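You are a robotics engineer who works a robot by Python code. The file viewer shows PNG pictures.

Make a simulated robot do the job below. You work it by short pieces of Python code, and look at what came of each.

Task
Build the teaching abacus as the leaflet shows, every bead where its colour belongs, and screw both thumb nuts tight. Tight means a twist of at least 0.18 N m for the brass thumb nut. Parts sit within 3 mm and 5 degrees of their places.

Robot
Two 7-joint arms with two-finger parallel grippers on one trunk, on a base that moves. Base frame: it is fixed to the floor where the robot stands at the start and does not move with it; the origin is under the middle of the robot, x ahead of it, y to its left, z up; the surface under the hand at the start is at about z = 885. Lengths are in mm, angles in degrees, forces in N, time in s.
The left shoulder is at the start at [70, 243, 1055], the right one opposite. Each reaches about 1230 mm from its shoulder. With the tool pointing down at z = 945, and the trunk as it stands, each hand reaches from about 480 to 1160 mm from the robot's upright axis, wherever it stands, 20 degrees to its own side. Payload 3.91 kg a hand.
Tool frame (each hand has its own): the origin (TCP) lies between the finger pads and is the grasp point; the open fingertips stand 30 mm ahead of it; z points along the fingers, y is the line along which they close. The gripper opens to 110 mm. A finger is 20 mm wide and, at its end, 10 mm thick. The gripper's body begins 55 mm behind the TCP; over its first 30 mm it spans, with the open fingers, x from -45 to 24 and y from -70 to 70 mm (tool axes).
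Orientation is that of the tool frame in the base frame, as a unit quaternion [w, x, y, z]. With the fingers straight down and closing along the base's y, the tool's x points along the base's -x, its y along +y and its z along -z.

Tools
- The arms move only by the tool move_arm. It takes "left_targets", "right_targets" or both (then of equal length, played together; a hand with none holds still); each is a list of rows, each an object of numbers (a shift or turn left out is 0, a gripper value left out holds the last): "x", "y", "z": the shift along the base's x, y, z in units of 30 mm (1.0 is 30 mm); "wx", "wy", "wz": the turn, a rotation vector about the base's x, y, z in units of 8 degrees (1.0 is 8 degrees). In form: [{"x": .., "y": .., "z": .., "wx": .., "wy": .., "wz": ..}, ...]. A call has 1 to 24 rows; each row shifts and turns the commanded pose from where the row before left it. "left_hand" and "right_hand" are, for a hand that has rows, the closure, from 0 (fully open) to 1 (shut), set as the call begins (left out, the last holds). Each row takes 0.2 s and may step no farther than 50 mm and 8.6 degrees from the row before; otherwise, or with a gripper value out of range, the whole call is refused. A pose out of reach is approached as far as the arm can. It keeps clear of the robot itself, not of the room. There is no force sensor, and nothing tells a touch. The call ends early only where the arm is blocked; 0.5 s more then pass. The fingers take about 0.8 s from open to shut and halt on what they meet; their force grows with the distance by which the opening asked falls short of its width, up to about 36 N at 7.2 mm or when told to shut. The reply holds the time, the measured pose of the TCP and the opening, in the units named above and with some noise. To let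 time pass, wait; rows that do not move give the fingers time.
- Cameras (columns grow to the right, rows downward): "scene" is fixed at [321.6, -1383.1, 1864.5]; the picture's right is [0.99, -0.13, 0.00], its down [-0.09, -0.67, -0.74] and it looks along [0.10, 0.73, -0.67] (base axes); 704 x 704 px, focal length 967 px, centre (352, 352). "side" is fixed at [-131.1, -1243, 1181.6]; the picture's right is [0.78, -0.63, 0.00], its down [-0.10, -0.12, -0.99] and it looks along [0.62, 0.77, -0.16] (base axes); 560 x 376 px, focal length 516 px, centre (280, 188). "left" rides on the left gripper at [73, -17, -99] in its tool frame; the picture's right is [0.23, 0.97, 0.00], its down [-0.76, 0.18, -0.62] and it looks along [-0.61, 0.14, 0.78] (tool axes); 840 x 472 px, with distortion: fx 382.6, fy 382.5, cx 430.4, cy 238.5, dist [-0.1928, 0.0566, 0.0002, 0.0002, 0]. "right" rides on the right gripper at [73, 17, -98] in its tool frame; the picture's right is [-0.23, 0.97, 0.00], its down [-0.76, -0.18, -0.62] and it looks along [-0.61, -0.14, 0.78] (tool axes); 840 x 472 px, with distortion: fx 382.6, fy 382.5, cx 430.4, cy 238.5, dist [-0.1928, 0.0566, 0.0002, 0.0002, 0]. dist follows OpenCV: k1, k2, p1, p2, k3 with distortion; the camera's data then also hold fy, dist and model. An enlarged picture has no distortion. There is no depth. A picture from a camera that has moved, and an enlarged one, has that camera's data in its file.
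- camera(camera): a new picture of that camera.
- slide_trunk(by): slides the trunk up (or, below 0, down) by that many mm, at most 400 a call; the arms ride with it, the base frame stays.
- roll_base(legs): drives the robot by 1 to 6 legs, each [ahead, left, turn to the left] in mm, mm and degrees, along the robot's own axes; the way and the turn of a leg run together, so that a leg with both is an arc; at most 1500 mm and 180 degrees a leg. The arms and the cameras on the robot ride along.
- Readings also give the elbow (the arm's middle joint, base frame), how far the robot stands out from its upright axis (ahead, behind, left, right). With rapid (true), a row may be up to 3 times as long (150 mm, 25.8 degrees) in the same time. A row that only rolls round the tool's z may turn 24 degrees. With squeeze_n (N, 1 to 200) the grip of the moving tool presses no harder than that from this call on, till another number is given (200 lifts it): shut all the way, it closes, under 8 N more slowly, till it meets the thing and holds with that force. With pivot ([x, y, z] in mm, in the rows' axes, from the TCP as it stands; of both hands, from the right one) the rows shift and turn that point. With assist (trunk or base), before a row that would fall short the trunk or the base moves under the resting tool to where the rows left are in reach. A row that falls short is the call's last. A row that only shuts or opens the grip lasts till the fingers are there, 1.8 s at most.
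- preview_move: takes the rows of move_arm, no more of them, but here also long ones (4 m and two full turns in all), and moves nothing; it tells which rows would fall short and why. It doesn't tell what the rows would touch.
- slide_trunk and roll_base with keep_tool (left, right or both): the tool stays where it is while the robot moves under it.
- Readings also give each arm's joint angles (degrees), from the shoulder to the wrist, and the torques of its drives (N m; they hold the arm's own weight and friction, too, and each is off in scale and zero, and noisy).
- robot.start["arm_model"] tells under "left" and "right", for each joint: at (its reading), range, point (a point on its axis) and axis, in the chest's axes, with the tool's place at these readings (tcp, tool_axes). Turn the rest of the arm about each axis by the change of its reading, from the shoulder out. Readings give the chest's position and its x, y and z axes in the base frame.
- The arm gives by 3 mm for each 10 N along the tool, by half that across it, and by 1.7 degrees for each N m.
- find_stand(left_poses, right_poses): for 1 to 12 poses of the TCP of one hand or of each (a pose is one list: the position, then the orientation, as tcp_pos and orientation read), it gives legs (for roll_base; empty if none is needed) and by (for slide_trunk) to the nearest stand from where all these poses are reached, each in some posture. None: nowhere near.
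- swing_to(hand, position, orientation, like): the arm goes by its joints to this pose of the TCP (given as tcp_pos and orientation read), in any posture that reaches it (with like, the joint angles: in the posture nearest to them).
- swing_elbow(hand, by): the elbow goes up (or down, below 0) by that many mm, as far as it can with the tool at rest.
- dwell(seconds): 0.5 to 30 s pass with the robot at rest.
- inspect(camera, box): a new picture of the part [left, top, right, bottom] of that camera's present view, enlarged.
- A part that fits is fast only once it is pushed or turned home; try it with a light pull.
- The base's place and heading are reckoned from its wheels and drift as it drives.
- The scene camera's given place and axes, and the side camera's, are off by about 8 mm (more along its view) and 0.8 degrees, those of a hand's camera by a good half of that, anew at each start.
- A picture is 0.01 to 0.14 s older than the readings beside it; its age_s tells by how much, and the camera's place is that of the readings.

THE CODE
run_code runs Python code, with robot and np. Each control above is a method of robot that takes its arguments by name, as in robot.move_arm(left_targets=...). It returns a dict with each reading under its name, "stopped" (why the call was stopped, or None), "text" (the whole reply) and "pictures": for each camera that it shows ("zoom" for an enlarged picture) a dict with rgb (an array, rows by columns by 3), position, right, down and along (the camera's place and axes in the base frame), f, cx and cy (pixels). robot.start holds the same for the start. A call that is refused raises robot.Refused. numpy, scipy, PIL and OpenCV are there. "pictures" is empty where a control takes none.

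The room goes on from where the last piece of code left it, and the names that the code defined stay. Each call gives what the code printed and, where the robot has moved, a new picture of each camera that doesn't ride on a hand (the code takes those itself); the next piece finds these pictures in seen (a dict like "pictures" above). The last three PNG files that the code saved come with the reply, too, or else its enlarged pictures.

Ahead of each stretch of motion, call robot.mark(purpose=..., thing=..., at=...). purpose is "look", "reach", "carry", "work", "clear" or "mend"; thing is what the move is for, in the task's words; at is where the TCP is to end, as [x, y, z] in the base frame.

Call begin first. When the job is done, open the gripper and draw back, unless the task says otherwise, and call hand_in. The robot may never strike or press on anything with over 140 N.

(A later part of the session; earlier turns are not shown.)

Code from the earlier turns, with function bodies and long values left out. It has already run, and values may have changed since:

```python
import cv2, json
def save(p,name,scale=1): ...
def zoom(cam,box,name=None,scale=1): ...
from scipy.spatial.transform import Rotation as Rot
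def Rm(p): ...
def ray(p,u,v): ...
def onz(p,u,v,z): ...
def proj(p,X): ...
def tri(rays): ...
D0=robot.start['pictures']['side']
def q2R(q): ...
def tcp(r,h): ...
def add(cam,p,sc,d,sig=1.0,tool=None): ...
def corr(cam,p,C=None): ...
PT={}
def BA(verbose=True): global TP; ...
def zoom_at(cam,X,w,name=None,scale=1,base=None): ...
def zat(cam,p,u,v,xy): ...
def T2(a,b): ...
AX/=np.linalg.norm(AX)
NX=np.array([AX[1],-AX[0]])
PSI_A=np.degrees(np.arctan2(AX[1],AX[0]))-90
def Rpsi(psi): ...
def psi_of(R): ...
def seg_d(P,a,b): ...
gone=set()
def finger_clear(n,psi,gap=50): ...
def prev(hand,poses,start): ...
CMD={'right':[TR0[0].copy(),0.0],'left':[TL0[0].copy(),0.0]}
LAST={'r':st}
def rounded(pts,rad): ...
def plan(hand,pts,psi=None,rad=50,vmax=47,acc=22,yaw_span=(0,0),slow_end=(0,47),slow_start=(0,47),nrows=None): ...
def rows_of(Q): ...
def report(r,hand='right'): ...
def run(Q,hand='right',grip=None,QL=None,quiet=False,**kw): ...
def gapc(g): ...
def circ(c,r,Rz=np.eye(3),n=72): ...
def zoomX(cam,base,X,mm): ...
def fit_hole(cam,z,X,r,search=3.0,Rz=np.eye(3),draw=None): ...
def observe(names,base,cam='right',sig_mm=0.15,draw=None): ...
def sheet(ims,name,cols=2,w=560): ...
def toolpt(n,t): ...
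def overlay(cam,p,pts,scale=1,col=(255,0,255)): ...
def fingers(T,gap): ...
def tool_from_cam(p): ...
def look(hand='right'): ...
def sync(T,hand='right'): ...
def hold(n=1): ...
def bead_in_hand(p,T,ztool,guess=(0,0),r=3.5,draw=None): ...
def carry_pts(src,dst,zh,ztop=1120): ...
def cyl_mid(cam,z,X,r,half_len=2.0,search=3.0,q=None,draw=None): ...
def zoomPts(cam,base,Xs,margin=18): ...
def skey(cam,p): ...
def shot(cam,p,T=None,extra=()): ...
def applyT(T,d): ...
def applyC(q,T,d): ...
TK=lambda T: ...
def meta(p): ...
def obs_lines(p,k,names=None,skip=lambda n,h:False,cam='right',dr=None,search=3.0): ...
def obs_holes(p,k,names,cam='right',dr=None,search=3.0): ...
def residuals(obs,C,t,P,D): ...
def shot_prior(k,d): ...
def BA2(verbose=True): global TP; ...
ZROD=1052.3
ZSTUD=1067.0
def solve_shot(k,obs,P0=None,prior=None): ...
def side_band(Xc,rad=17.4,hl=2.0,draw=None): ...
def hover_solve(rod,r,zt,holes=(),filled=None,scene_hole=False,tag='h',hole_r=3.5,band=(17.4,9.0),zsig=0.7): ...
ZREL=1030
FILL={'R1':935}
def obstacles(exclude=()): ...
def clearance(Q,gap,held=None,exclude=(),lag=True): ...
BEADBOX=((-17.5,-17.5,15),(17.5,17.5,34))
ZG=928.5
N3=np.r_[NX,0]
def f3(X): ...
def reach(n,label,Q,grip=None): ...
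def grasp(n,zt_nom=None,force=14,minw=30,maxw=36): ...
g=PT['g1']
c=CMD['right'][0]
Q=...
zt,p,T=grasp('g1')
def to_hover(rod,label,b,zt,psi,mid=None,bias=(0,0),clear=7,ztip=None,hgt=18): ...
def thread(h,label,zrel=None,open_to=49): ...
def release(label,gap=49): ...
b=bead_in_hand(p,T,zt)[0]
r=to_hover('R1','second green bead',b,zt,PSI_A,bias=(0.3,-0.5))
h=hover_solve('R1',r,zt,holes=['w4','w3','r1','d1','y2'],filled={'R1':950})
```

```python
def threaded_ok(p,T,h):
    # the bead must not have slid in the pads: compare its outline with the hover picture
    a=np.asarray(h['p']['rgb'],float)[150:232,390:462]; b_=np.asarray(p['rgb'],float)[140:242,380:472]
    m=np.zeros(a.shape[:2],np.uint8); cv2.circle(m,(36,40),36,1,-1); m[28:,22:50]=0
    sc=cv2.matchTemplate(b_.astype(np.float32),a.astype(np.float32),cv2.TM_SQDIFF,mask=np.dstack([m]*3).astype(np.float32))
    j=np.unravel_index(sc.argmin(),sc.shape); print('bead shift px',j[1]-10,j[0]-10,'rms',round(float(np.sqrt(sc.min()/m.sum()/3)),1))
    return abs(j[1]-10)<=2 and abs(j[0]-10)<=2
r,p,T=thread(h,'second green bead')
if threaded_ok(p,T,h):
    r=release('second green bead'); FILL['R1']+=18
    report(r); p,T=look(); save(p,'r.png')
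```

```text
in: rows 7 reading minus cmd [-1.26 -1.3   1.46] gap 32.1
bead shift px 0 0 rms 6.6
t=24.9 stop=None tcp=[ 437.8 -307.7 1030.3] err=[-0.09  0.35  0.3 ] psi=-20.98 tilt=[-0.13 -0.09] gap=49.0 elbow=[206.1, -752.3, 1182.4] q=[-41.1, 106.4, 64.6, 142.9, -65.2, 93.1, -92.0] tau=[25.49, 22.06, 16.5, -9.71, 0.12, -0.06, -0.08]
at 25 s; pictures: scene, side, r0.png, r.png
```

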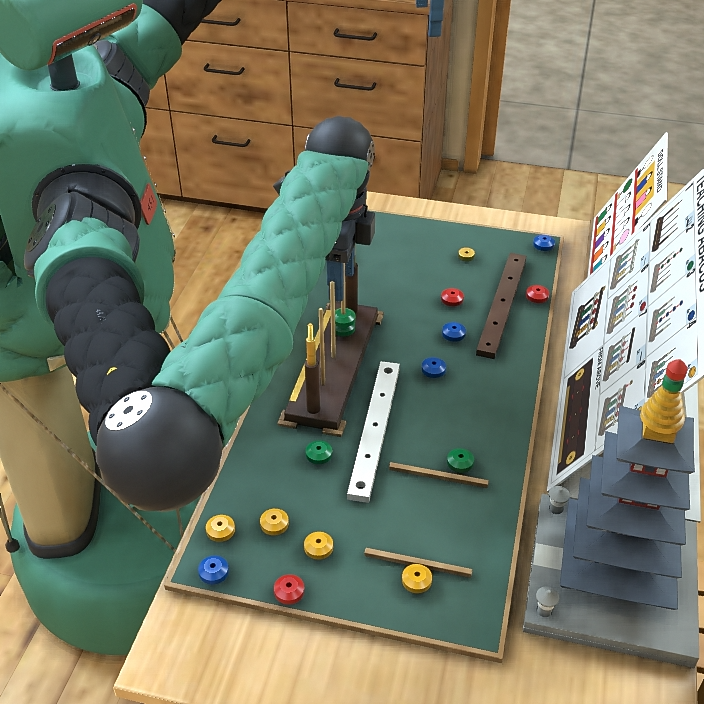

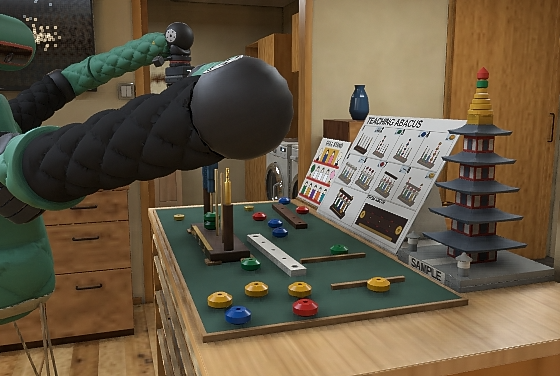

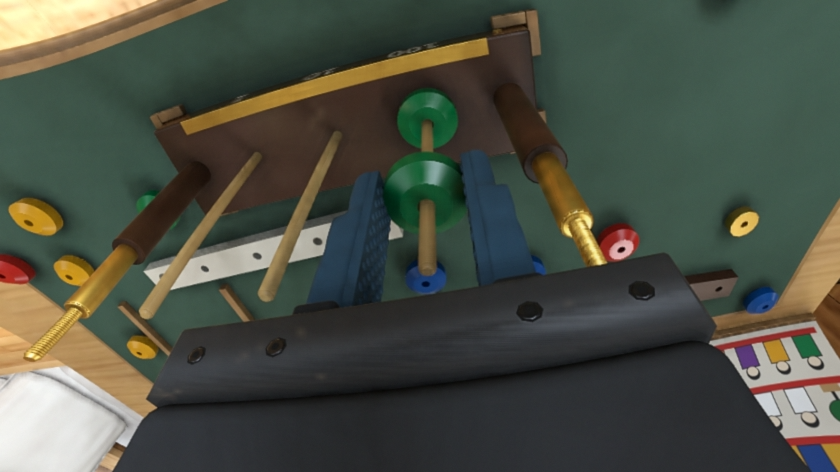

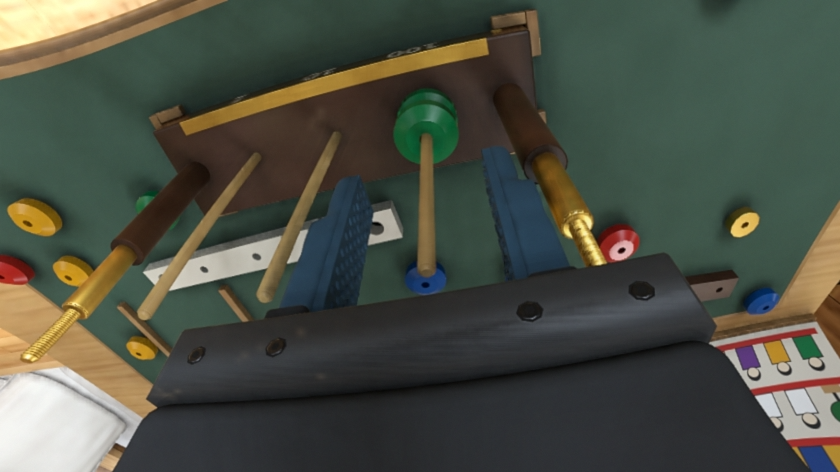

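```python
PSI_N=PSI_A-90
g=PT['g3']; c=CMD['right'][0]
Q=plan('right',[c+N3*75+[0,0,12],(g[0]-5,g[1]+25,1030),(g[0],g[1],980),(g[0],g[1],ZG)],PSI_N,rad=[35,80,30],slow_end=(14,14),yaw_span=(45,55))
print(len(Q),clearance(Q,49))
r=reach('g3','third green bead',Q)
zt,p,T=grasp('g3'); save(p,'r.png'); b=bead_in_hand(p,T,zt)[0]; print(b); gone.add('g3')
```

```text
17 (5.5, 'fin1', [450.0, -313.0, 1032.0, -21.0])
t=28.7 stop=None tcp=[ 559.4 -572.2  928.4] err=[-3.11 -0.7  -0.1 ] psi=-111.35 tilt=[-0.41 -0.  ] gap=49.0 elbow=[104.2, -783.1, 1056.8] q=[-41.3, 89.7, 49.7, 119.7, -86.1, 97.3, -39.0] tau=[23.8, 28.49, 23.23, -1.21, 0.23, 0.06, -0.14]
grasp g3 gap 34.4 z [928.4 926.8 928.  928.7] zt 15.02 xy err [-3.38 -1.23]
[ 0.9   0.11 15.02]
at 30 s; pictures: scene, side, r.png
```

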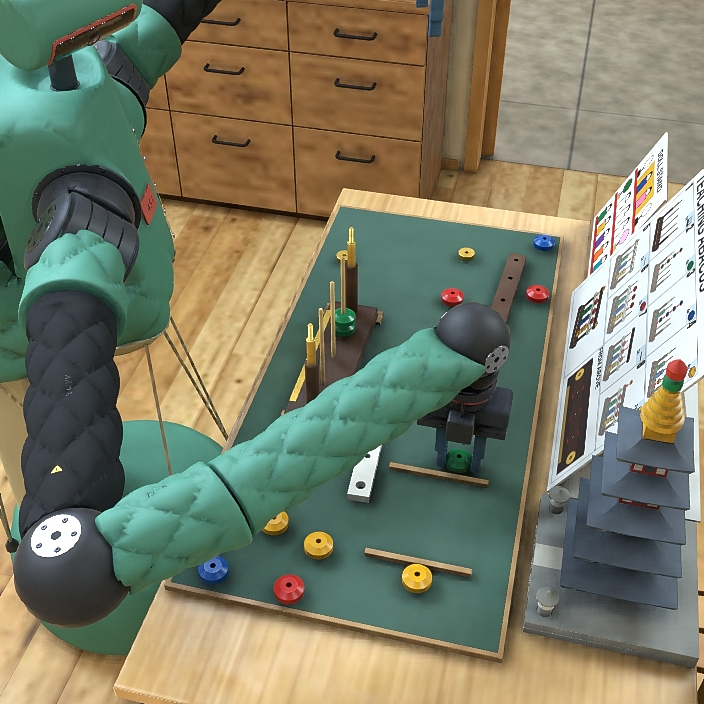

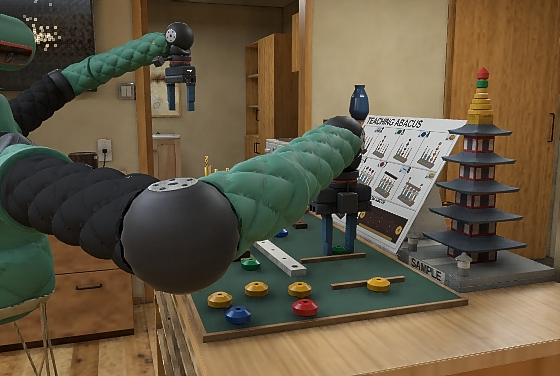

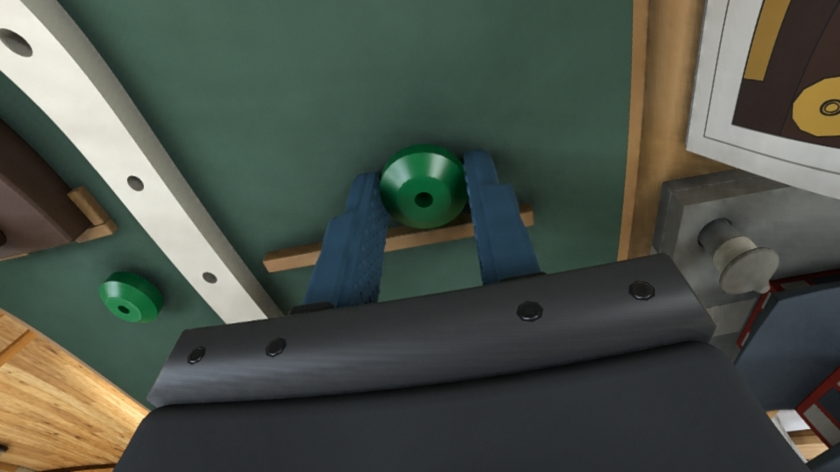

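```python
r=to_hover('R1','third green bead',b,zt,PSI_N,bias=(0.8,0.2))
p,T=look(); save(p,'r.png')
h=hover_solve('R1',r,zt,holes=['w1','w2','b2','b3','r1','d5','d4','y1'],filled={'R1':965},scene_hole=True); sheet(h['dr'],'z1.png')
print([(o['cam'],o['n'],o.get('h')) for o in h['obs']])
```

```text
rows 12 clearance (5.3, 'held', [441.0, -310.0, 1092.0, -111.0])
t=32.8 stop=None tcp=[ 440.5 -310.5 1093.1] err=[-0.17 -0.67  0.78] psi=-111.35 tilt=[-0.03  0.25] gap=34.4 elbow=[199.0, -745.8, 1213.3] q=[-35.4, 108.0, 65.6, 139.3, -58.8, 96.2, -3.2] tau=[25.92, 23.22, 16.53, -10.72, 0.02, -0.21, -0.07]
no hole y1 3.12 0.66 0.02
scene hole 3.53 0.15 0.6
h: n=16 true tcp=[ 440.67 -310.78 1091.91] minus cmd=[-0.01 -0.96 -0.41] psi=-111.31 tilt=[-0.16  0.23] held=[ 0.67  0.05 15.44] r=3.556 e=0.21 side=[-1.69 17.05] off=[-0.58  0.83] handonly=[-0.74  0.67] bad=[('side', 'held', 9.0, [6.9, 0.0])]
[('right', 'P1', 1061), ('right', 'P1', 1034), ('right', 'P1', 1012), ('right', 'R1', 1005), ('right', 'R1', 965), ('right', 'R2', 1045), ('right', 'R2', 1025), ('right', 'R3', 1005), ('right', 'R3', 965), ('right', 'R3', 930), ('right', 'w1', None), ('right', 'w2', None), ('right', 'b3', None), ('right', 'held', None), ('side', 'held', 9.0), ('scene', 'held', None)]
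at 33 s; pictures: scene, side, r.png, z1.png
```

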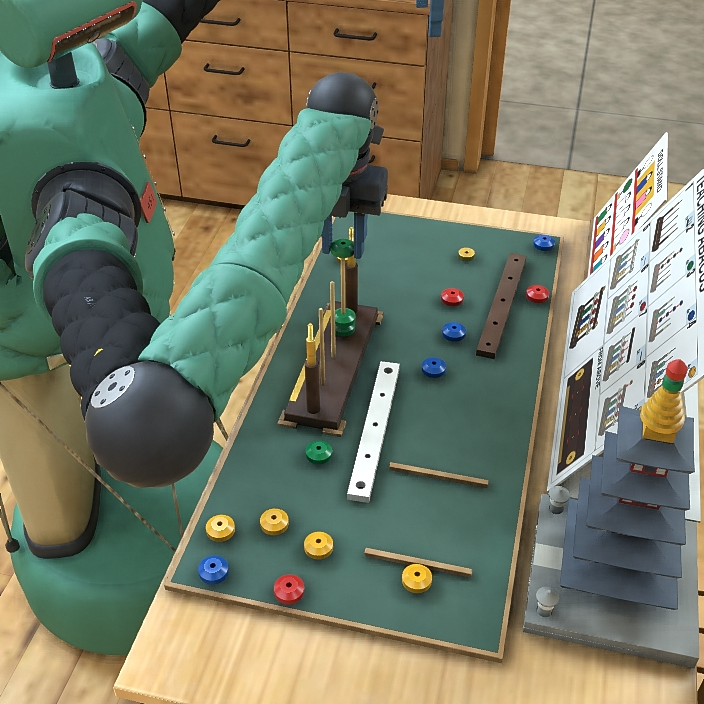

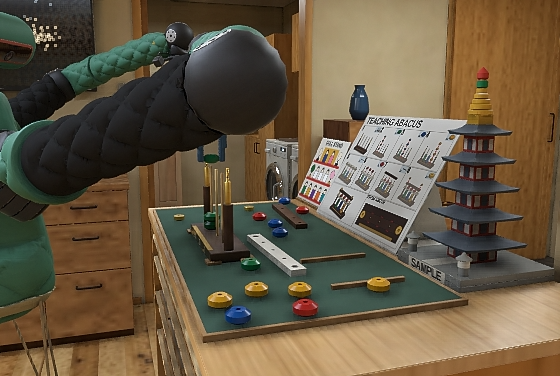

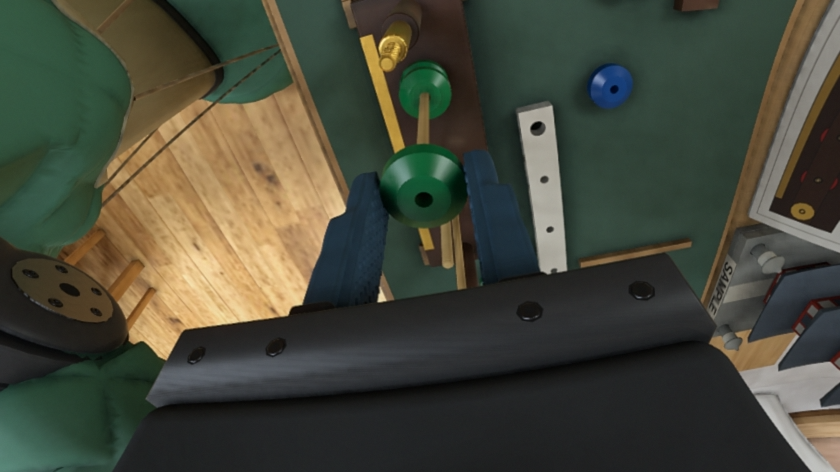

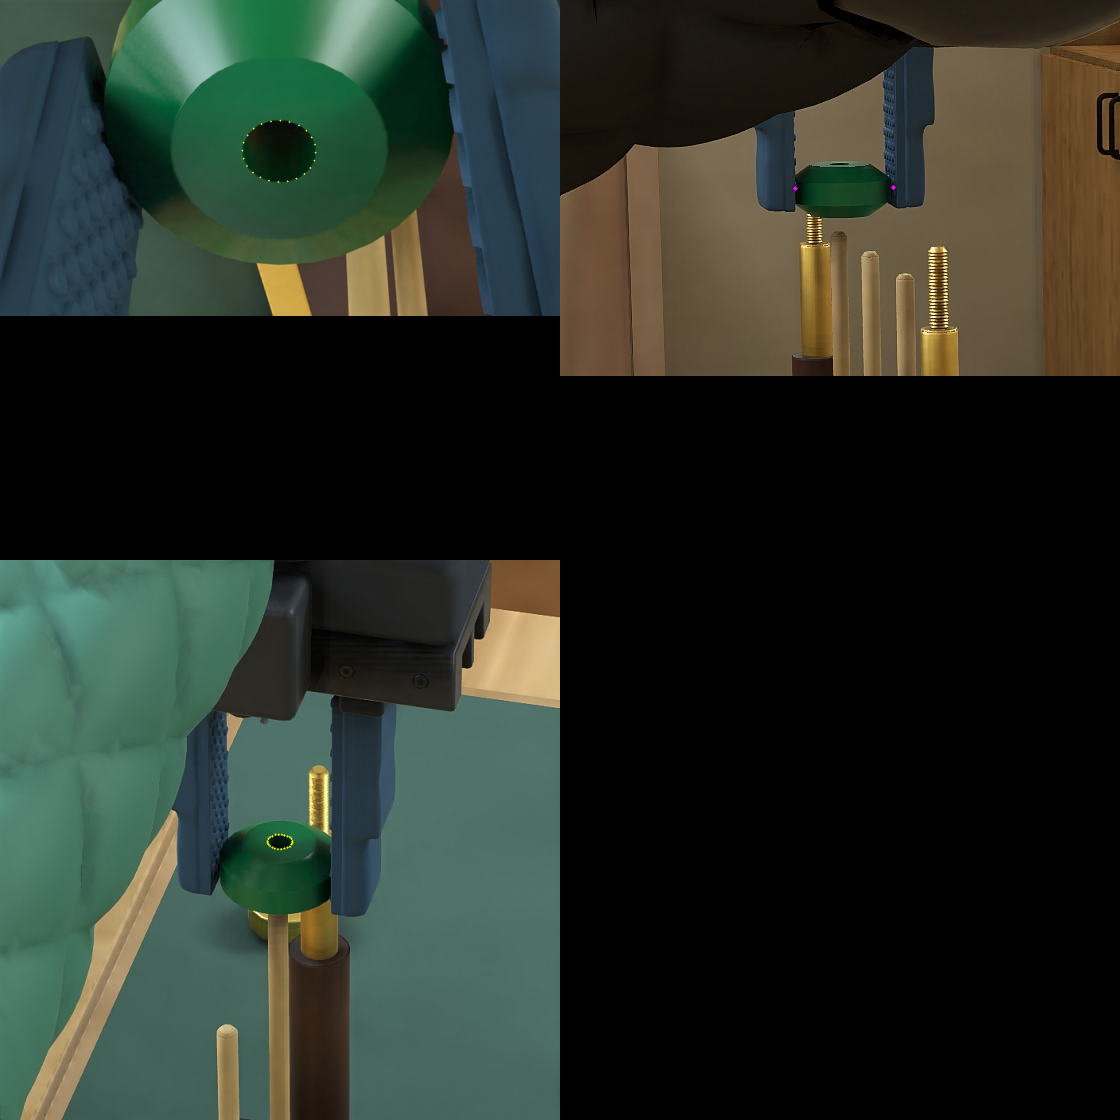

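```python
r,p,T=thread(h,'third green bead')
if threaded_ok(p,T,h):
    r=release('third green bead'); FILL['R1']+=18
    report(r); p,T=look(); save(p,'r.png')
AM=robot.start['arm_model']['right']; q_at=np.array(AM['at']); RNG=np.array(AM['range'])
def FK(q,chest=None):
    rr=chest or LAST['r']; cp=np.array(rr['chest position']); cR=np.array(rr['chest axes']).T
    R=np.eye(3); t=np.zeros(3); pts=[];axs=[]
    for i in range(7):
        a=np.array(AM['axis'][i]); a=a/np.linalg.norm(a); p_=np.array(AM['point'][i])
        pts.append(R@p_+t); axs.append(R@a)
        Ri=Rot.from_rotvec(a*np.radians(q[i]-q_at[i])).as_matrix(); t=R@(p_-Ri@p_)+t; R=R@Ri
    return cp+cR@(R@np.array(AM['tcp'])+t), cR@R@np.array(AM['tool_axes']).T, cp+np.array(pts)@cR.T, np.array(axs)@cR.T
def sim(q,Q,W=np.ones(7)):
    q=np.array(q,float); out=[]
    t=np.arange(0,len(Q)-0.99,0.5); Qi=np.stack([np.interp(t,np.arange(len(Q)),Q[:,k]) for k in range(4)],1)
    for w in Qi:
        for it in range(4):
            p_,R,P,A=FK(q); J=np.vstack([np.cross(A,p_-P).T/1000,A.T]); e=np.r_[(w[:3]-p_)/1000,Rot.from_matrix(Rpsi(w[3])@R.T).as_rotvec()]
            Wi=1/W.copy()
            for _ in range(3):
                dq=np.degrees((J*Wi).T@np.linalg.solve((J*Wi)@J.T+1e-9*np.eye(6),e)); bad=(q+dq>RNG[:,1]-0.8)&(dq>0)|(q+dq<RNG[:,0]+0.8)&(dq<0)
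                if not bad.any(): break
                Wi[bad]=1e-5
            q=q+dq
        out.append(q.copy())
    return np.array(out)
print(FK(r['right_joint angles'])[0],FK(r['right_joint angles'])[2][3])
def line(a,b,n=12): return np.linspace(a,b,n)
data=[((17.3,112.2,10.6,118.9,-57.1,102.7,-148.7),(481,-521,1201,0),(680,-431,976,-21),(-26.6,129.4,19.5,112.6,-61.1,66.3,-126.3)),
((-30.7,129.5,18.6,113.0,-63.4,62.1,-125.4),(682,-432,929,-21),(439,-308,1096,-21),(1.5,127.5,20.8,139.0,-49.3,74.9,-108.8)),
((-3.4,127.3,17.3,142.8,-56.8,67.9,-105.7),(439,-308,1028,-21),(739,-92,928,-21),(-62.5,146.2,62.7,107.0,-71.3,73.4,-93.8)),
((-62.5,146.2,62.7,107.0,-71.3,73.4,-93.8),(739,-92,928,-21),(438,-309,1093,-21),(-37.1,108.1,68.0,139.4,-58.6,97.1,-92.6)),
((-41.1,106.4,64.6,142.9,-65.2,93.1,-92.0),(438,-308,1030,-21),(560,-572,928,-111),(-41.3,89.7,49.7,119.7,-86.1,97.3,-39.0)),
((-41.3,89.7,49.7,119.7,-86.1,97.3,-39.0),(560,-572,928,-111),(440,-310,1093,-111),(-35.4,108.0,65.6,139.3,-58.8,96.2,-3.2))]
for q0,a,b_,q1 in data:
    qq=sim(q0,line(a,b_))[-1]; print(qq.round(1),np.array(q1),FK(qq)[2][3].round(0),FK(q1)[2][3].round(0))
```

```text
in: rows 7 reading minus cmd [-1.56 -0.62  0.58] gap 34.4
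bead shift px 0 0 rms 9.7
t=35.1 stop=None tcp=[ 438.8 -309.7 1030. ] err=[-1.3  -0.71  0.  ] psi=-111.35 tilt=[-0.19  0.28] gap=49.3 elbow=[199.0, -750.8, 1187.4] q=[-39.5, 106.5, 62.1, 142.8, -65.6, 92.0, -2.4] tau=[25.87, 22.3, 17.11, -8.99, 0.11, -0.04, -0.07]
[ 432.57 -302.96 1035.45] [ 200.84 -746.13 1191.01]
[ -28.8  128.8   20.5  111.3  -61.5   66.6 -127. ] [ -26.6  129.4   19.5  112.6  -61.1   66.3 -126.3] [ 268. -650. 1348.] [ 259. -646. 1359.]
[   0.9  127.3   19.7  138.5  -50.3   74.4 -109.7] [   1.5  127.5   20.8  139.   -49.3   74.9 -108.8] [  99. -659. 1397.] [  95. -657. 1399.]
[-62.  147.   60.4 105.8 -70.1  71.6 -95.5] [-62.5 146.2  62.7 107.  -71.3  73.4 -93.8] [ 494. -504. 1263.] [ 492. -510. 1259.]
[-37.1 107.5  66.4 138.7 -59.6  96.7 -94.1] [-37.1 108.1  68.  139.4 -58.6  97.1 -92.6] [ 199. -742. 1206.] [ 202. -740. 1211.]
[-47.3  90.   54.2 118.5 -86.5  95.9 -40.3] [-41.3  89.7  49.7 119.7 -86.1  97.3 -39. ] [ 107. -778. 1064.] [ 105. -778. 1063.]
[-32.  108.3  60.5 138.5 -59.3  95.1  -5.3] [-35.4 108.   65.6 139.3 -58.8  96.2  -3.2] [ 192. -740. 1220.] [ 198. -741. 1213.]
at 35 s; pictures: scene, side, r0.png, r.png
```

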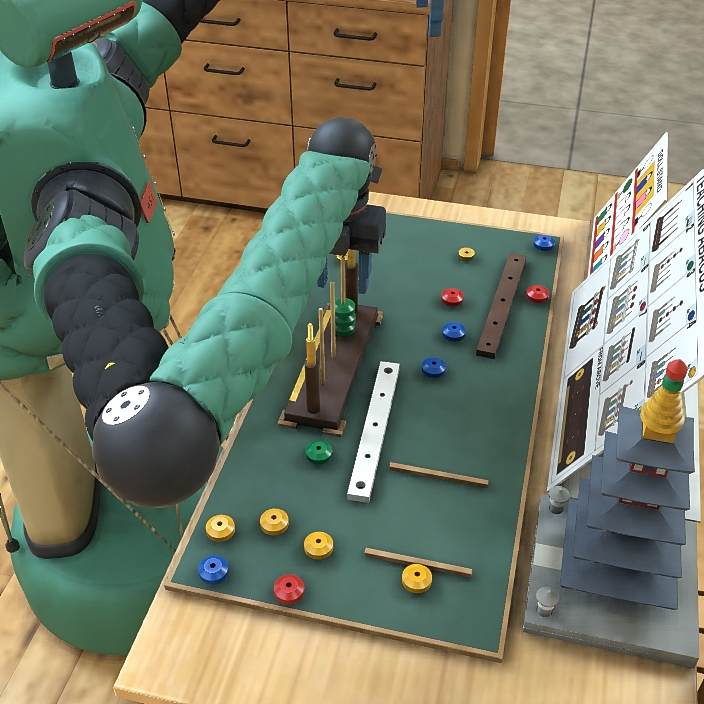

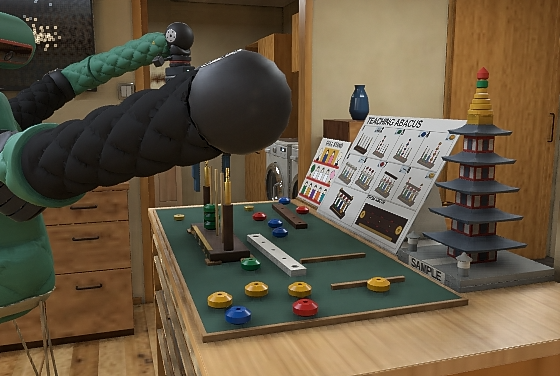

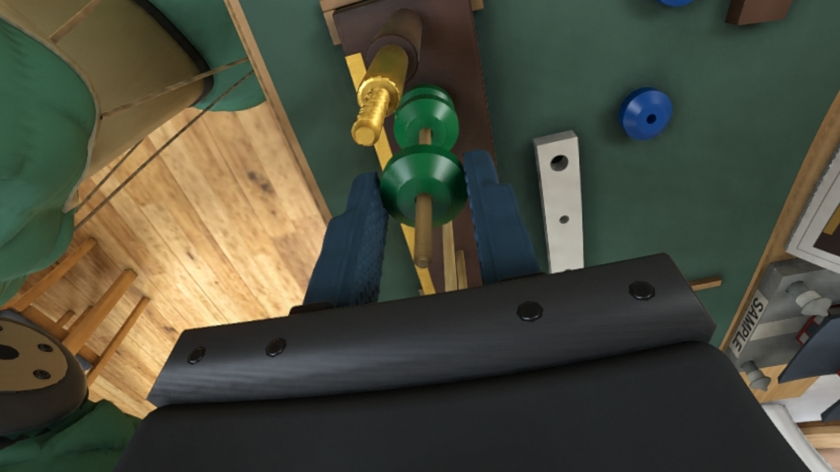

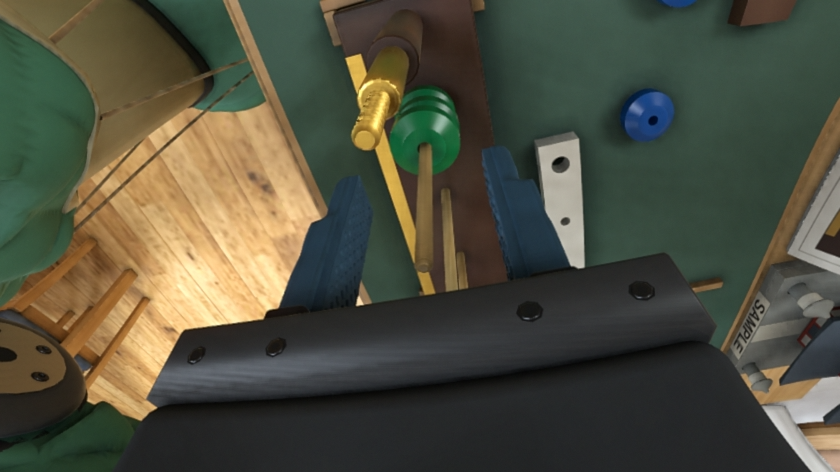

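```python
def seg3(P,a,b):
    t=np.clip((P-a)@(b-a)/((b-a)@(b-a)),0,1); return np.linalg.norm(P-(a+t[:,None]*(b-a)),axis=1)
PAG=np.array([(702,-764,z,r_) for z,r_ in((950,105),(1000,95),(1050,88),(1100,80),(1150,70),(1200,25),(1235,15))],float)
def arm_clear(Q,q=None):
    q=LAST['r']['right_joint angles'] if q is None else q
    O=np.vstack([obstacles(),PAG]); best=(1e9,); qs=sim(q,Q); low=1e9
    for qq in qs:
        P=FK(qq)[2]; S,E,Wr=P[1],P[3],P[5]; low=min(low,E[2])
        for nm,a,b_,rad in(('upper',S,E,72),('fore',E,E+(Wr-E)*0.6,62),('fore2',E+(Wr-E)*0.6,Wr,54)):
            d=(seg3(O[:,:3],a,b_)-O[:,3]-rad).min()
            if d<best[0]: best=(round(float(d)),nm,FK(qq)[0].round(0).tolist())
    return best,'elbow min z',round(low),'end',FK(qs[-1])[2][3].round(0).tolist(),qs[-1].round(0).tolist()
c=np.r_[CMD['right'][0],CMD['right'][1]]
for n,psi in(('g4',-115),('b4',-60),('b2',-21),('b3',-21),('b1',-21),('r1',-21),('r2',-21),('r3',-21),('w3',-108),('d3',-115),('n1',-21),('n2',-21),('y1',-21),('y4',-111)):
    x,y,_=PT[n]; Q=np.vstack([line(c,np.r_[c[:2],1110,c[3]],3),line(np.r_[c[:2],1110,c[3]],(x,y,1090,psi),8),line((x,y,1090,psi),(x,y,928,psi),5)])
    print(n,arm_clear(Q))
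```

```text
g4 ((31, 'fore2', [380.0, -534.0, 928.0]), 'elbow min z', 997, 'end', [-48.0, -763.0, 997.0], [-65.0, 72.0, 79.0, 139.0, -85.0, 104.0, -32.0])
b4 ((83, 'fore', [440.0, -309.0, 1030.0]), 'elbow min z', 922, 'end', [-222.0, -674.0, 922.0], [-65.0, 50.0, 88.0, 131.0, -91.0, 113.0, -119.0])
b2 ((55, 'fore', [606.0, -320.0, 928.0]), 'elbow min z', 1170, 'end', [302.0, -714.0, 1170.0], [-61.0, 115.0, 63.0, 125.0, -80.0, 83.0, -102.0])
b3 ((39, 'fore', [561.0, -393.0, 928.0]), 'elbow min z', 1133, 'end', [215.0, -754.0, 1133.0], [-57.0, 104.0, 61.0, 129.0, -82.0, 88.0, -109.0])
b1 ((50, 'upper', [802.0, -118.0, 928.0]), 'elbow min z', 1187, 'end', [506.0, -503.0, 1238.0], [-66.0, 147.0, 63.0, 97.0, -71.0, 75.0, -102.0])
r1 ((73, 'fore', [620.0, -239.0, 928.0]), 'elbow min z', 1187, 'end', [371.0, -667.0, 1194.0], [-63.0, 124.0, 66.0, 124.0, -79.0, 80.0, -95.0])
r2 ((45, 'upper', [755.0, -249.0, 928.0]), 'elbow min z', 1187, 'end', [427.0, -616.0, 1208.0], [-65.0, 132.0, 63.0, 106.0, -76.0, 79.0, -107.0])
r3 ((83, 'fore', [440.0, -309.0, 1030.0]), 'elbow min z', 1070, 'end', [-175.0, -716.0, 1122.0], [78.0, 122.0, -76.0, 123.0, -83.0, 89.0, -157.0])
w3 ((27, 'fore2', [461.0, -496.0, 928.0]), 'elbow min z', 1017, 'end', [60.0, -778.0, 1017.0], [-43.0, 83.0, 54.0, 134.0, -86.0, 101.0, -33.0])
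d3 ((76, 'upper', [696.0, -259.0, 928.0]), 'elbow min z', 1187, 'end', [390.0, -639.0, 1231.0], [-59.0, 129.0, 57.0, 114.0, -75.0, 76.0, -10.0])
n1 ((44, 'upper', [666.0, -131.0, 928.0]), 'elbow min z', 1187, 'end', [459.0, -573.0, 1231.0], [-64.0, 138.0, 66.0, 117.0, -75.0, 76.0, -90.0])
n2 ((31, 'fore2', [466.0, -113.0, 928.0]), 'elbow min z', 1187, 'end', [432.0, -597.0, 1241.0], [-61.0, 135.0, 69.0, 141.0, -77.0, 75.0, -69.0])
y1 ((83, 'fore', [440.0, -309.0, 1030.0]), 'elbow min z', 935, 'end', [-216.0, -681.0, 935.0], [-67.0, 51.0, 88.0, 138.0, -88.0, 111.0, -149.0])
y4 ((83, 'fore', [440.0, -309.0, 1030.0]), 'elbow min z', 1011, 'end', [-14.0, -771.0, 1011.0], [-65.0, 76.0, 77.0, 111.0, -91.0, 102.0, -61.0])
at 35 s; pictures: none, as the robot has not moved
```

```python
def swung(q,dz):
    q=np.array(q,float); z0=FK(q)[2][3][2]; p0,R0_,_,_=FK(q)
    for i in range(400):
        p_,R,P,A=FK(q)
        if (P[3][2]-z0)*np.sign(dz)>=abs(dz): break
        J=np.vstack([np.cross(A,p_-P).T/1000,A.T]); n=np.linalg.svd(J)[2][-1]
        s=np.sign(np.cross(A[:3],P[3]-P[:3])[:,2]@n[:3])*np.sign(dz)
        e=np.r_[(p0-p_)/1000,Rot.from_matrix(R0_@R.T).as_rotvec()]
        q=q+s*n*0.5+np.degrees(np.linalg.pinv(J)@e)
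    return q
for dz in(110,200):
    q1=swung(LAST['r']['right_joint angles'],dz); print(dz,q1.round(0),FK(q1)[2][3])
    for n,psi in(('g4',-115),('b4',-60),('b2',-21),('b3',-21),('b1',-21),('r1',-21),('r2',-21),('r3',-21),('w3',-108),('d3',-115),('n1',-21),('n2',-21),('y1',-21),('y4',-111)):
        x,y,_=PT[n]; Q=np.vstack([line(c,np.r_[c[:2],1110,c[3]],3),line(np.r_[c[:2],1110,c[3]],(x,y,1090,psi),8),line((x,y,1090,psi),(x,y,928,psi),5)])
        print(' ',n,arm_clear(Q,q1))
```

```text
110 [-12. 116.  30. 143. -62.  79.  -9.] [ 154.93 -713.29 1302.6 ]
  g4 ((31, 'fore2', [380.0, -534.0, 928.0]), 'elbow min z', 996, 'end', [-48.0, -763.0, 996.0], [-65.0, 72.0, 78.0, 139.0, -85.0, 104.0, -32.0])
  b4 ((106, 'fore2', [440.0, -309.0, 1030.0]), 'elbow min z', 930, 'end', [-225.0, -674.0, 930.0], [-67.0, 50.0, 88.0, 131.0, -90.0, 112.0, -119.0])
  b2 ((82, 'fore', [606.0, -320.0, 928.0]), 'elbow min z', 1262, 'end', [296.0, -686.0, 1262.0], [-43.0, 121.0, 41.0, 125.0, -74.0, 72.0, -105.0])
  b3 ((54, 'fore', [561.0, -393.0, 928.0]), 'elbow min z', 1208, 'end', [211.0, -739.0, 1208.0], [-35.0, 110.0, 35.0, 129.0, -78.0, 79.0, -110.0])
  b1 ((51, 'upper', [802.0, -118.0, 928.0]), 'elbow min z', 1240, 'end', [506.0, -503.0, 1240.0], [-65.0, 147.0, 62.0, 97.0, -70.0, 74.0, -102.0])
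  r1 ((93, 'fore2', [620.0, -239.0, 928.0]), 'elbow min z', 1292, 'end', [361.0, -630.0, 1292.0], [-47.0, 131.0, 46.0, 124.0, -72.0, 68.0, -98.0])
  r2 ((85, 'upper', [755.0, -249.0, 928.0]), 'elbow min z', 1280, 'end', [421.0, -585.0, 1280.0], [-54.0, 137.0, 48.0, 106.0, -68.0, 69.0, -110.0])
  r3 ((106, 'fore2', [440.0, -309.0, 1030.0]), 'elbow min z', 1073, 'end', [-175.0, -719.0, 1098.0], [83.0, 121.0, -79.0, 123.0, -84.0, 92.0, -157.0])
  w3 ((22, 'fore2', [461.0, -496.0, 928.0]), 'elbow min z', 919, 'end', [86.0, -761.0, 919.0], [-7.0, 74.0, 25.0, 134.0, -90.0, 113.0, -32.0])
  d3 ((106, 'fore2', [440.0, -309.0, 1030.0]), 'elbow min z', 1299, 'end', [381.0, -571.0, 1350.0], [-43.0, 140.0, 34.0, 114.0, -63.0, 60.0, -16.0])
  n1 ((100, 'upper', [666.0, -131.0, 928.0]), 'elbow min z', 1299, 'end', [444.0, -535.0, 1312.0], [-53.0, 143.0, 51.0, 117.0, -68.0, 66.0, -93.0])
  n2 ((62, 'fore2', [466.0, -113.0, 928.0]), 'elbow min z', 1299, 'end', [398.0, -546.0, 1359.0], [-45.0, 142.0, 51.0, 141.0, -71.0, 60.0, -73.0])
  y1 ((106, 'fore2', [440.0, -309.0, 1030.0]), 'elbow min z', 1094, 'end', [-252.0, -672.0, 1103.0], [84.0, 131.0, -79.0, 138.0, -82.0, 91.0, -151.0])
  y4 ((96, 'fore2', [474.0, -743.0, 928.0]), 'elbow min z', 1010, 'end', [-14.0, -771.0, 1010.0], [-65.0, 76.0, 76.0, 111.0, -91.0, 103.0, -61.0])
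200 [ -3. 127.  17. 143. -57.  68. -16.] [ 122.82 -660.26 1392.4 ]
  g4 ((31, 'fore2', [380.0, -534.0, 928.0]), 'elbow min z', 1237, 'end', [-64.0, -731.0, 1237.0], [44.0, 117.0, -47.0, 139.0, -77.0, 75.0, -37.0])
  b4 ((106, 'fore2', [440.0, -309.0, 1030.0]), 'elbow min z', 1141, 'end', [-260.0, -659.0, 1141.0], [77.0, 133.0, -78.0, 131.0, -81.0, 87.0, -121.0])
  b2 ((96, 'fore', [606.0, -320.0, 928.0]), 'elbow min z', 1302, 'end', [294.0, -666.0, 1302.0], [-37.0, 125.0, 33.0, 125.0, -72.0, 67.0, -107.0])
  b3 ((64, 'fore', [561.0, -393.0, 928.0]), 'elbow min z', 1251, 'end', [210.0, -724.0, 1251.0], [-28.0, 114.0, 26.0, 129.0, -76.0, 73.0, -111.0])
  b1 ((50, 'upper', [802.0, -118.0, 928.0]), 'elbow min z', 1238, 'end', [506.0, -503.0, 1238.0], [-66.0, 147.0, 63.0, 97.0, -71.0, 75.0, -102.0])
  r1 ((95, 'fore2', [620.0, -239.0, 928.0]), 'elbow min z', 1332, 'end', [356.0, -607.0, 1332.0], [-42.0, 134.0, 39.0, 124.0, -69.0, 63.0, -100.0])
  r2 ((104, 'upper', [755.0, -249.0, 928.0]), 'elbow min z', 1312, 'end', [419.0, -565.0, 1312.0], [-50.0, 140.0, 42.0, 106.0, -64.0, 65.0, -112.0])
  r3 ((106, 'fore2', [440.0, -309.0, 1030.0]), 'elbow min z', 1156, 'end', [-173.0, -710.0, 1164.0], [69.0, 123.0, -72.0, 123.0, -80.0, 84.0, -158.0])
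  w3 ((36, 'fore2', [461.0, -496.0, 928.0]), 'elbow min z', 1206, 'end', [44.0, -758.0, 1206.0], [23.0, 107.0, -24.0, 134.0, -78.0, 79.0, -36.0])
  d3 ((106, 'fore2', [440.0, -309.0, 1030.0]), 'elbow min z', 1389, 'end', [378.0, -526.0, 1398.0], [-38.0, 146.0, 26.0, 114.0, -56.0, 54.0, -21.0])
  n1 ((106, 'fore2', [440.0, -309.0, 1030.0]), 'elbow min z', 1340, 'end', [438.0, -517.0, 1340.0], [-49.0, 146.0, 47.0, 117.0, -65.0, 62.0, -95.0])
  n2 ((71, 'fore2', [466.0, -113.0, 928.0]), 'elbow min z', 1389, 'end', [385.0, -522.0, 1394.0], [-40.0, 145.0, 46.0, 141.0, -69.0, 55.0, -75.0])
  y1 ((106, 'fore2', [440.0, -309.0, 1030.0]), 'elbow min z', 1123, 'end', [-252.0, -669.0, 1123.0], [80.0, 131.0, -77.0, 138.0, -82.0, 89.0, -152.0])
  y4 ((96, 'fore2', [474.0, -743.0, 928.0]), 'elbow min z', 1211, 'end', [-18.0, -750.0, 1211.0], [38.0, 112.0, -47.0, 111.0, -76.0, 78.0, -64.0])
at 35 s; pictures: none, as the robot has not moved
```

```python
g=PT['g4']
for psi in(-111,-116,-121,-126):
    print(psi,finger_clear('g4',psi,47),clearance(line((g[0],g[1],1100,psi),(g[0],g[1],ZG,psi)),47))
robot.mark(purpose='reach',thing='fourth green bead',at=f3([g[0],g[1],ZG]))
r=robot.swing_elbow(hand='right',by=200); LAST['r']=r; report(r)
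```

```text
-111 ('base', 10) (17.3, 'cam', [380.0, -534.0, 929.0, -111.0])
-116 ('base', 8) (15.6, 'ring', [380.0, -534.0, 928.0, -116.0])
-121 ('base', 5) (12.7, 'ring', [380.0, -534.0, 928.0, -121.0])
-126 ('base', 2) (9.4, 'ring', [380.0, -534.0, 928.0, -126.0])
t=37.6 stop=None tcp=[ 439.  -309.5 1030.7] err=[-1.1  -0.51  0.7 ] psi=-111.35 tilt=[-0.19  0.28] gap=49.3 elbow=[126.5, -674.6, 1380.0] q=[-3.6, 126.0, 18.3, 142.7, -57.1, 69.3, -15.0] tau=[20.22, 24.1, 15.18, -11.58, -0.04, 0.03, -0.09]
at 38 s; pictures: scene, side
```

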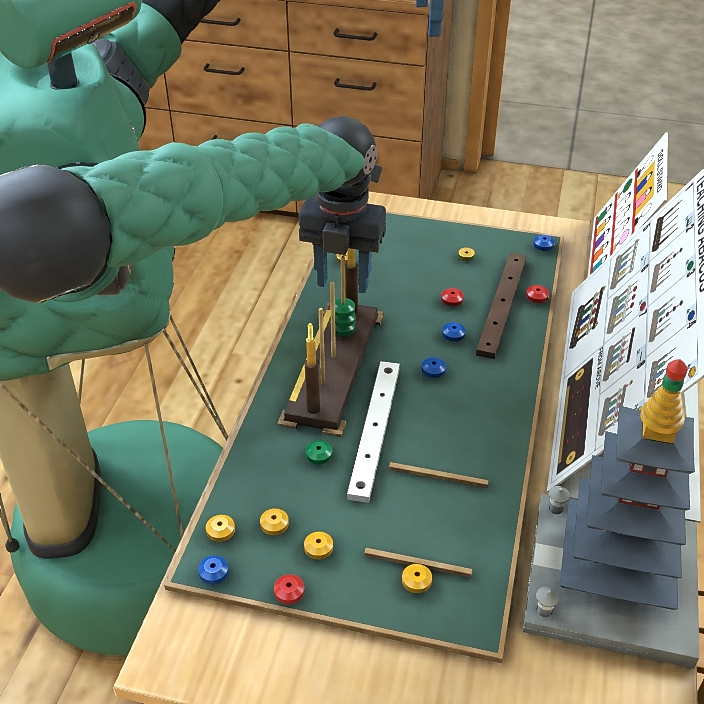

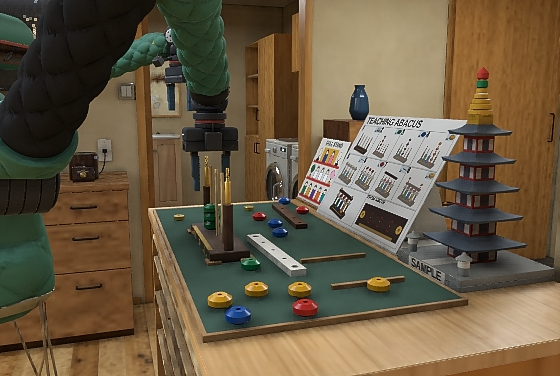

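```python
CMD['right'][0]=CMD['right'][0]+[-1.0,-0.5,0]
g=PT['g4']; c=CMD['right'][0]
Q=plan('right',[(c[0],c[1],1122),(g[0],g[1],1122),(g[0],g[1],ZG)],-116,rad=[60,55],slow_end=(14,14),yaw_span=(60,120))
print(len(Q),clearance(Q,49),arm_clear(Q))
r=reach('g4','fourth green bead',Q)
zt,p,T=grasp('g4'); save(p,'r.png'); b=bead_in_hand(p,T,zt)[0]; print(b); gone.add('g4')
```

```text
14 (15.6, 'ring', [380.0, -534.0, 928.0, -116.0]) ((31, 'fore2', [380.0, -534.0, 928.0]), 'elbow min z', 1217, 'end', [-66.0, -739.0, 1217.0], [47.0, 115.0, -49.0, 139.0, -78.0, 78.0, -35.0])
t=40.8 stop=None tcp=[ 379.9 -533.1  928.2] err=[-0.45  0.59 -0.3 ] psi=-115.89 tilt=[0.1  0.06] gap=49.3 elbow=[-66.8, -732.0, 1247.4] q=[41.9, 118.5, -45.3, 140.2, -76.2, 74.0, -35.7] tau=[2.73, 26.24, 17.57, -5.49, 0.09, -0.09, -0.12]
grasp g4 gap 32.2 z [928.2 927.4 930.2 928.7] zt 15.67 xy err [-0.41  0.25]
[-1.04  0.04 15.67]
at 43 s; pictures: scene, side, r.png
```

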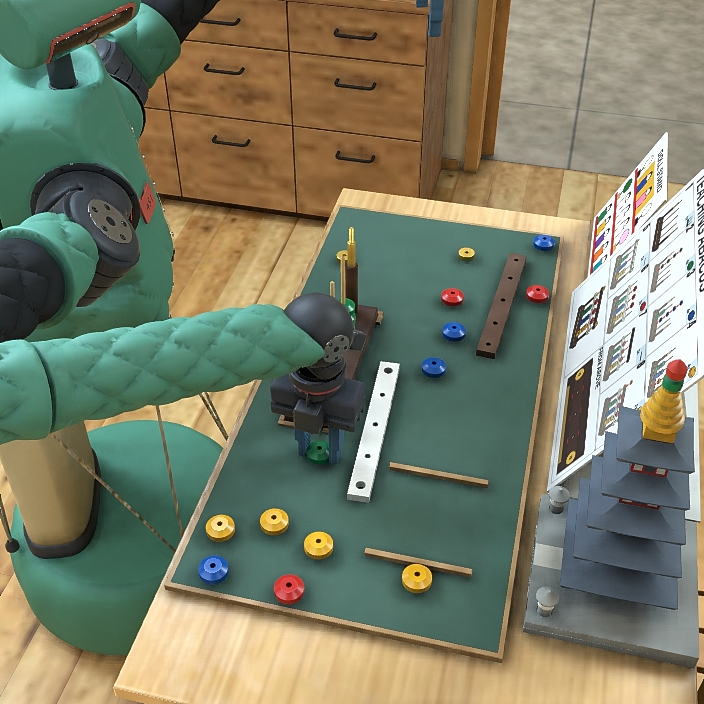

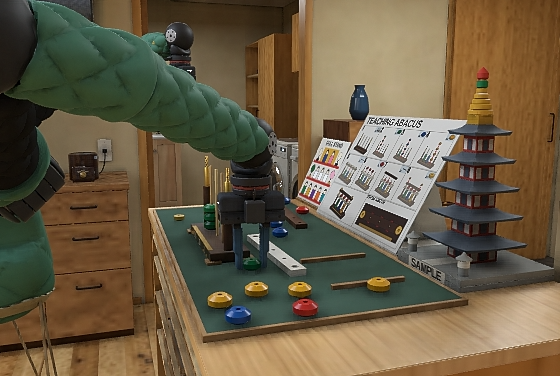

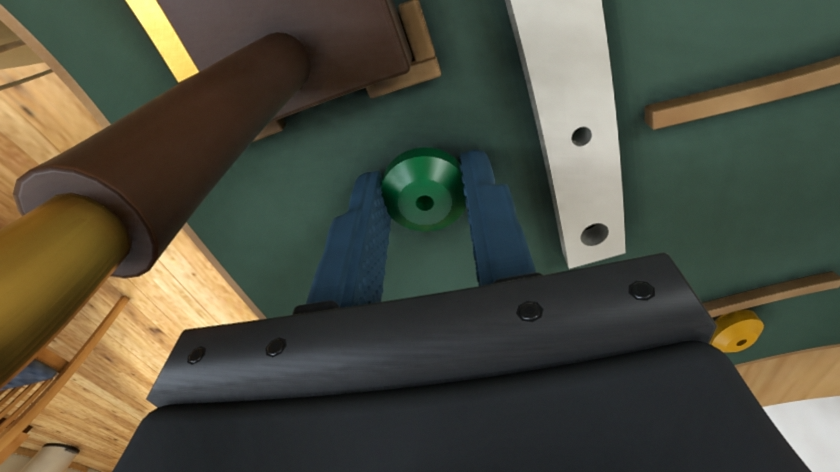

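```python
c=CMD['right'][0]
r=to_hover('R1','fourth green bead',b,zt,PSI_A,mid=([(c[0],c[1],1126)],[60],110),bias=(0,0))
h=hover_solve('R1',r,zt,holes=['w4','w3','r1','d1','y2'],filled={'R1':990}); sheet(h['dr'],'z1.png')
def finish(h,rod,label,maxoff=3.0):
    if not h['ok'] or np.linalg.norm(h['off'])>maxoff: raise RuntimeError('check hover')
    r,p,T=thread(h,label)
    if not threaded_ok(p,T,h): raise RuntimeError('bead moved in the grip')
    r=release(label); FILL[rod]=FILL.get(rod,917)+18
    report(r); p,T=look(); save(p,'r.png')
finish(h,'R1','fourth green bead')
```

```text
rows 18 clearance (6.0, 'held', [439.0, -309.0, 1093.0, -21.0])
t=47.3 stop=None tcp=[ 439.5 -310.1 1091.5] err=[ 0.18 -1.21 -1.47] psi=-21.32 tilt=[0.13 0.09] gap=32.2 elbow=[121.2, -694.5, 1342.8] q=[-3.3, 120.9, 27.7, 139.2, -53.0, 80.5, -103.9] tau=[18.87, 26.39, 14.81, -14.29, 0.23, 0.04, -0.16]
h: n=24 true tcp=[ 438.89 -310.34 1092.29] minus cmd=[-0.43 -1.45 -0.68] psi=-21.30 tilt=[0.02 0.08] held=[-0.72  0.12 15.17] r=3.523 e=0.26 side=[ 0.44 16.94] off=[0.69 1.23] handonly=[0.42 1.44] bad=[]
in: rows 7 reading minus cmd [ 0.91 -0.88  0.11] gap 32.2
bead shift px 0 0 rms 6.2
t=50.0 stop=None tcp=[ 440.8 -308.6 1029.2] err=[ 0.79 -0.93 -0.8 ] psi=-21.32 tilt=[-0.2   0.15] gap=48.8 elbow=[140.2, -701.2, 1333.6] q=[-7.9, 120.3, 24.6, 142.6, -59.9, 75.0, -101.4] tau=[20.97, 26.2, 15.32, -11.27, 0.13, -0.09, -0.13]
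at 50 s; pictures: scene, side, z1.png, r0.png, r.png
```

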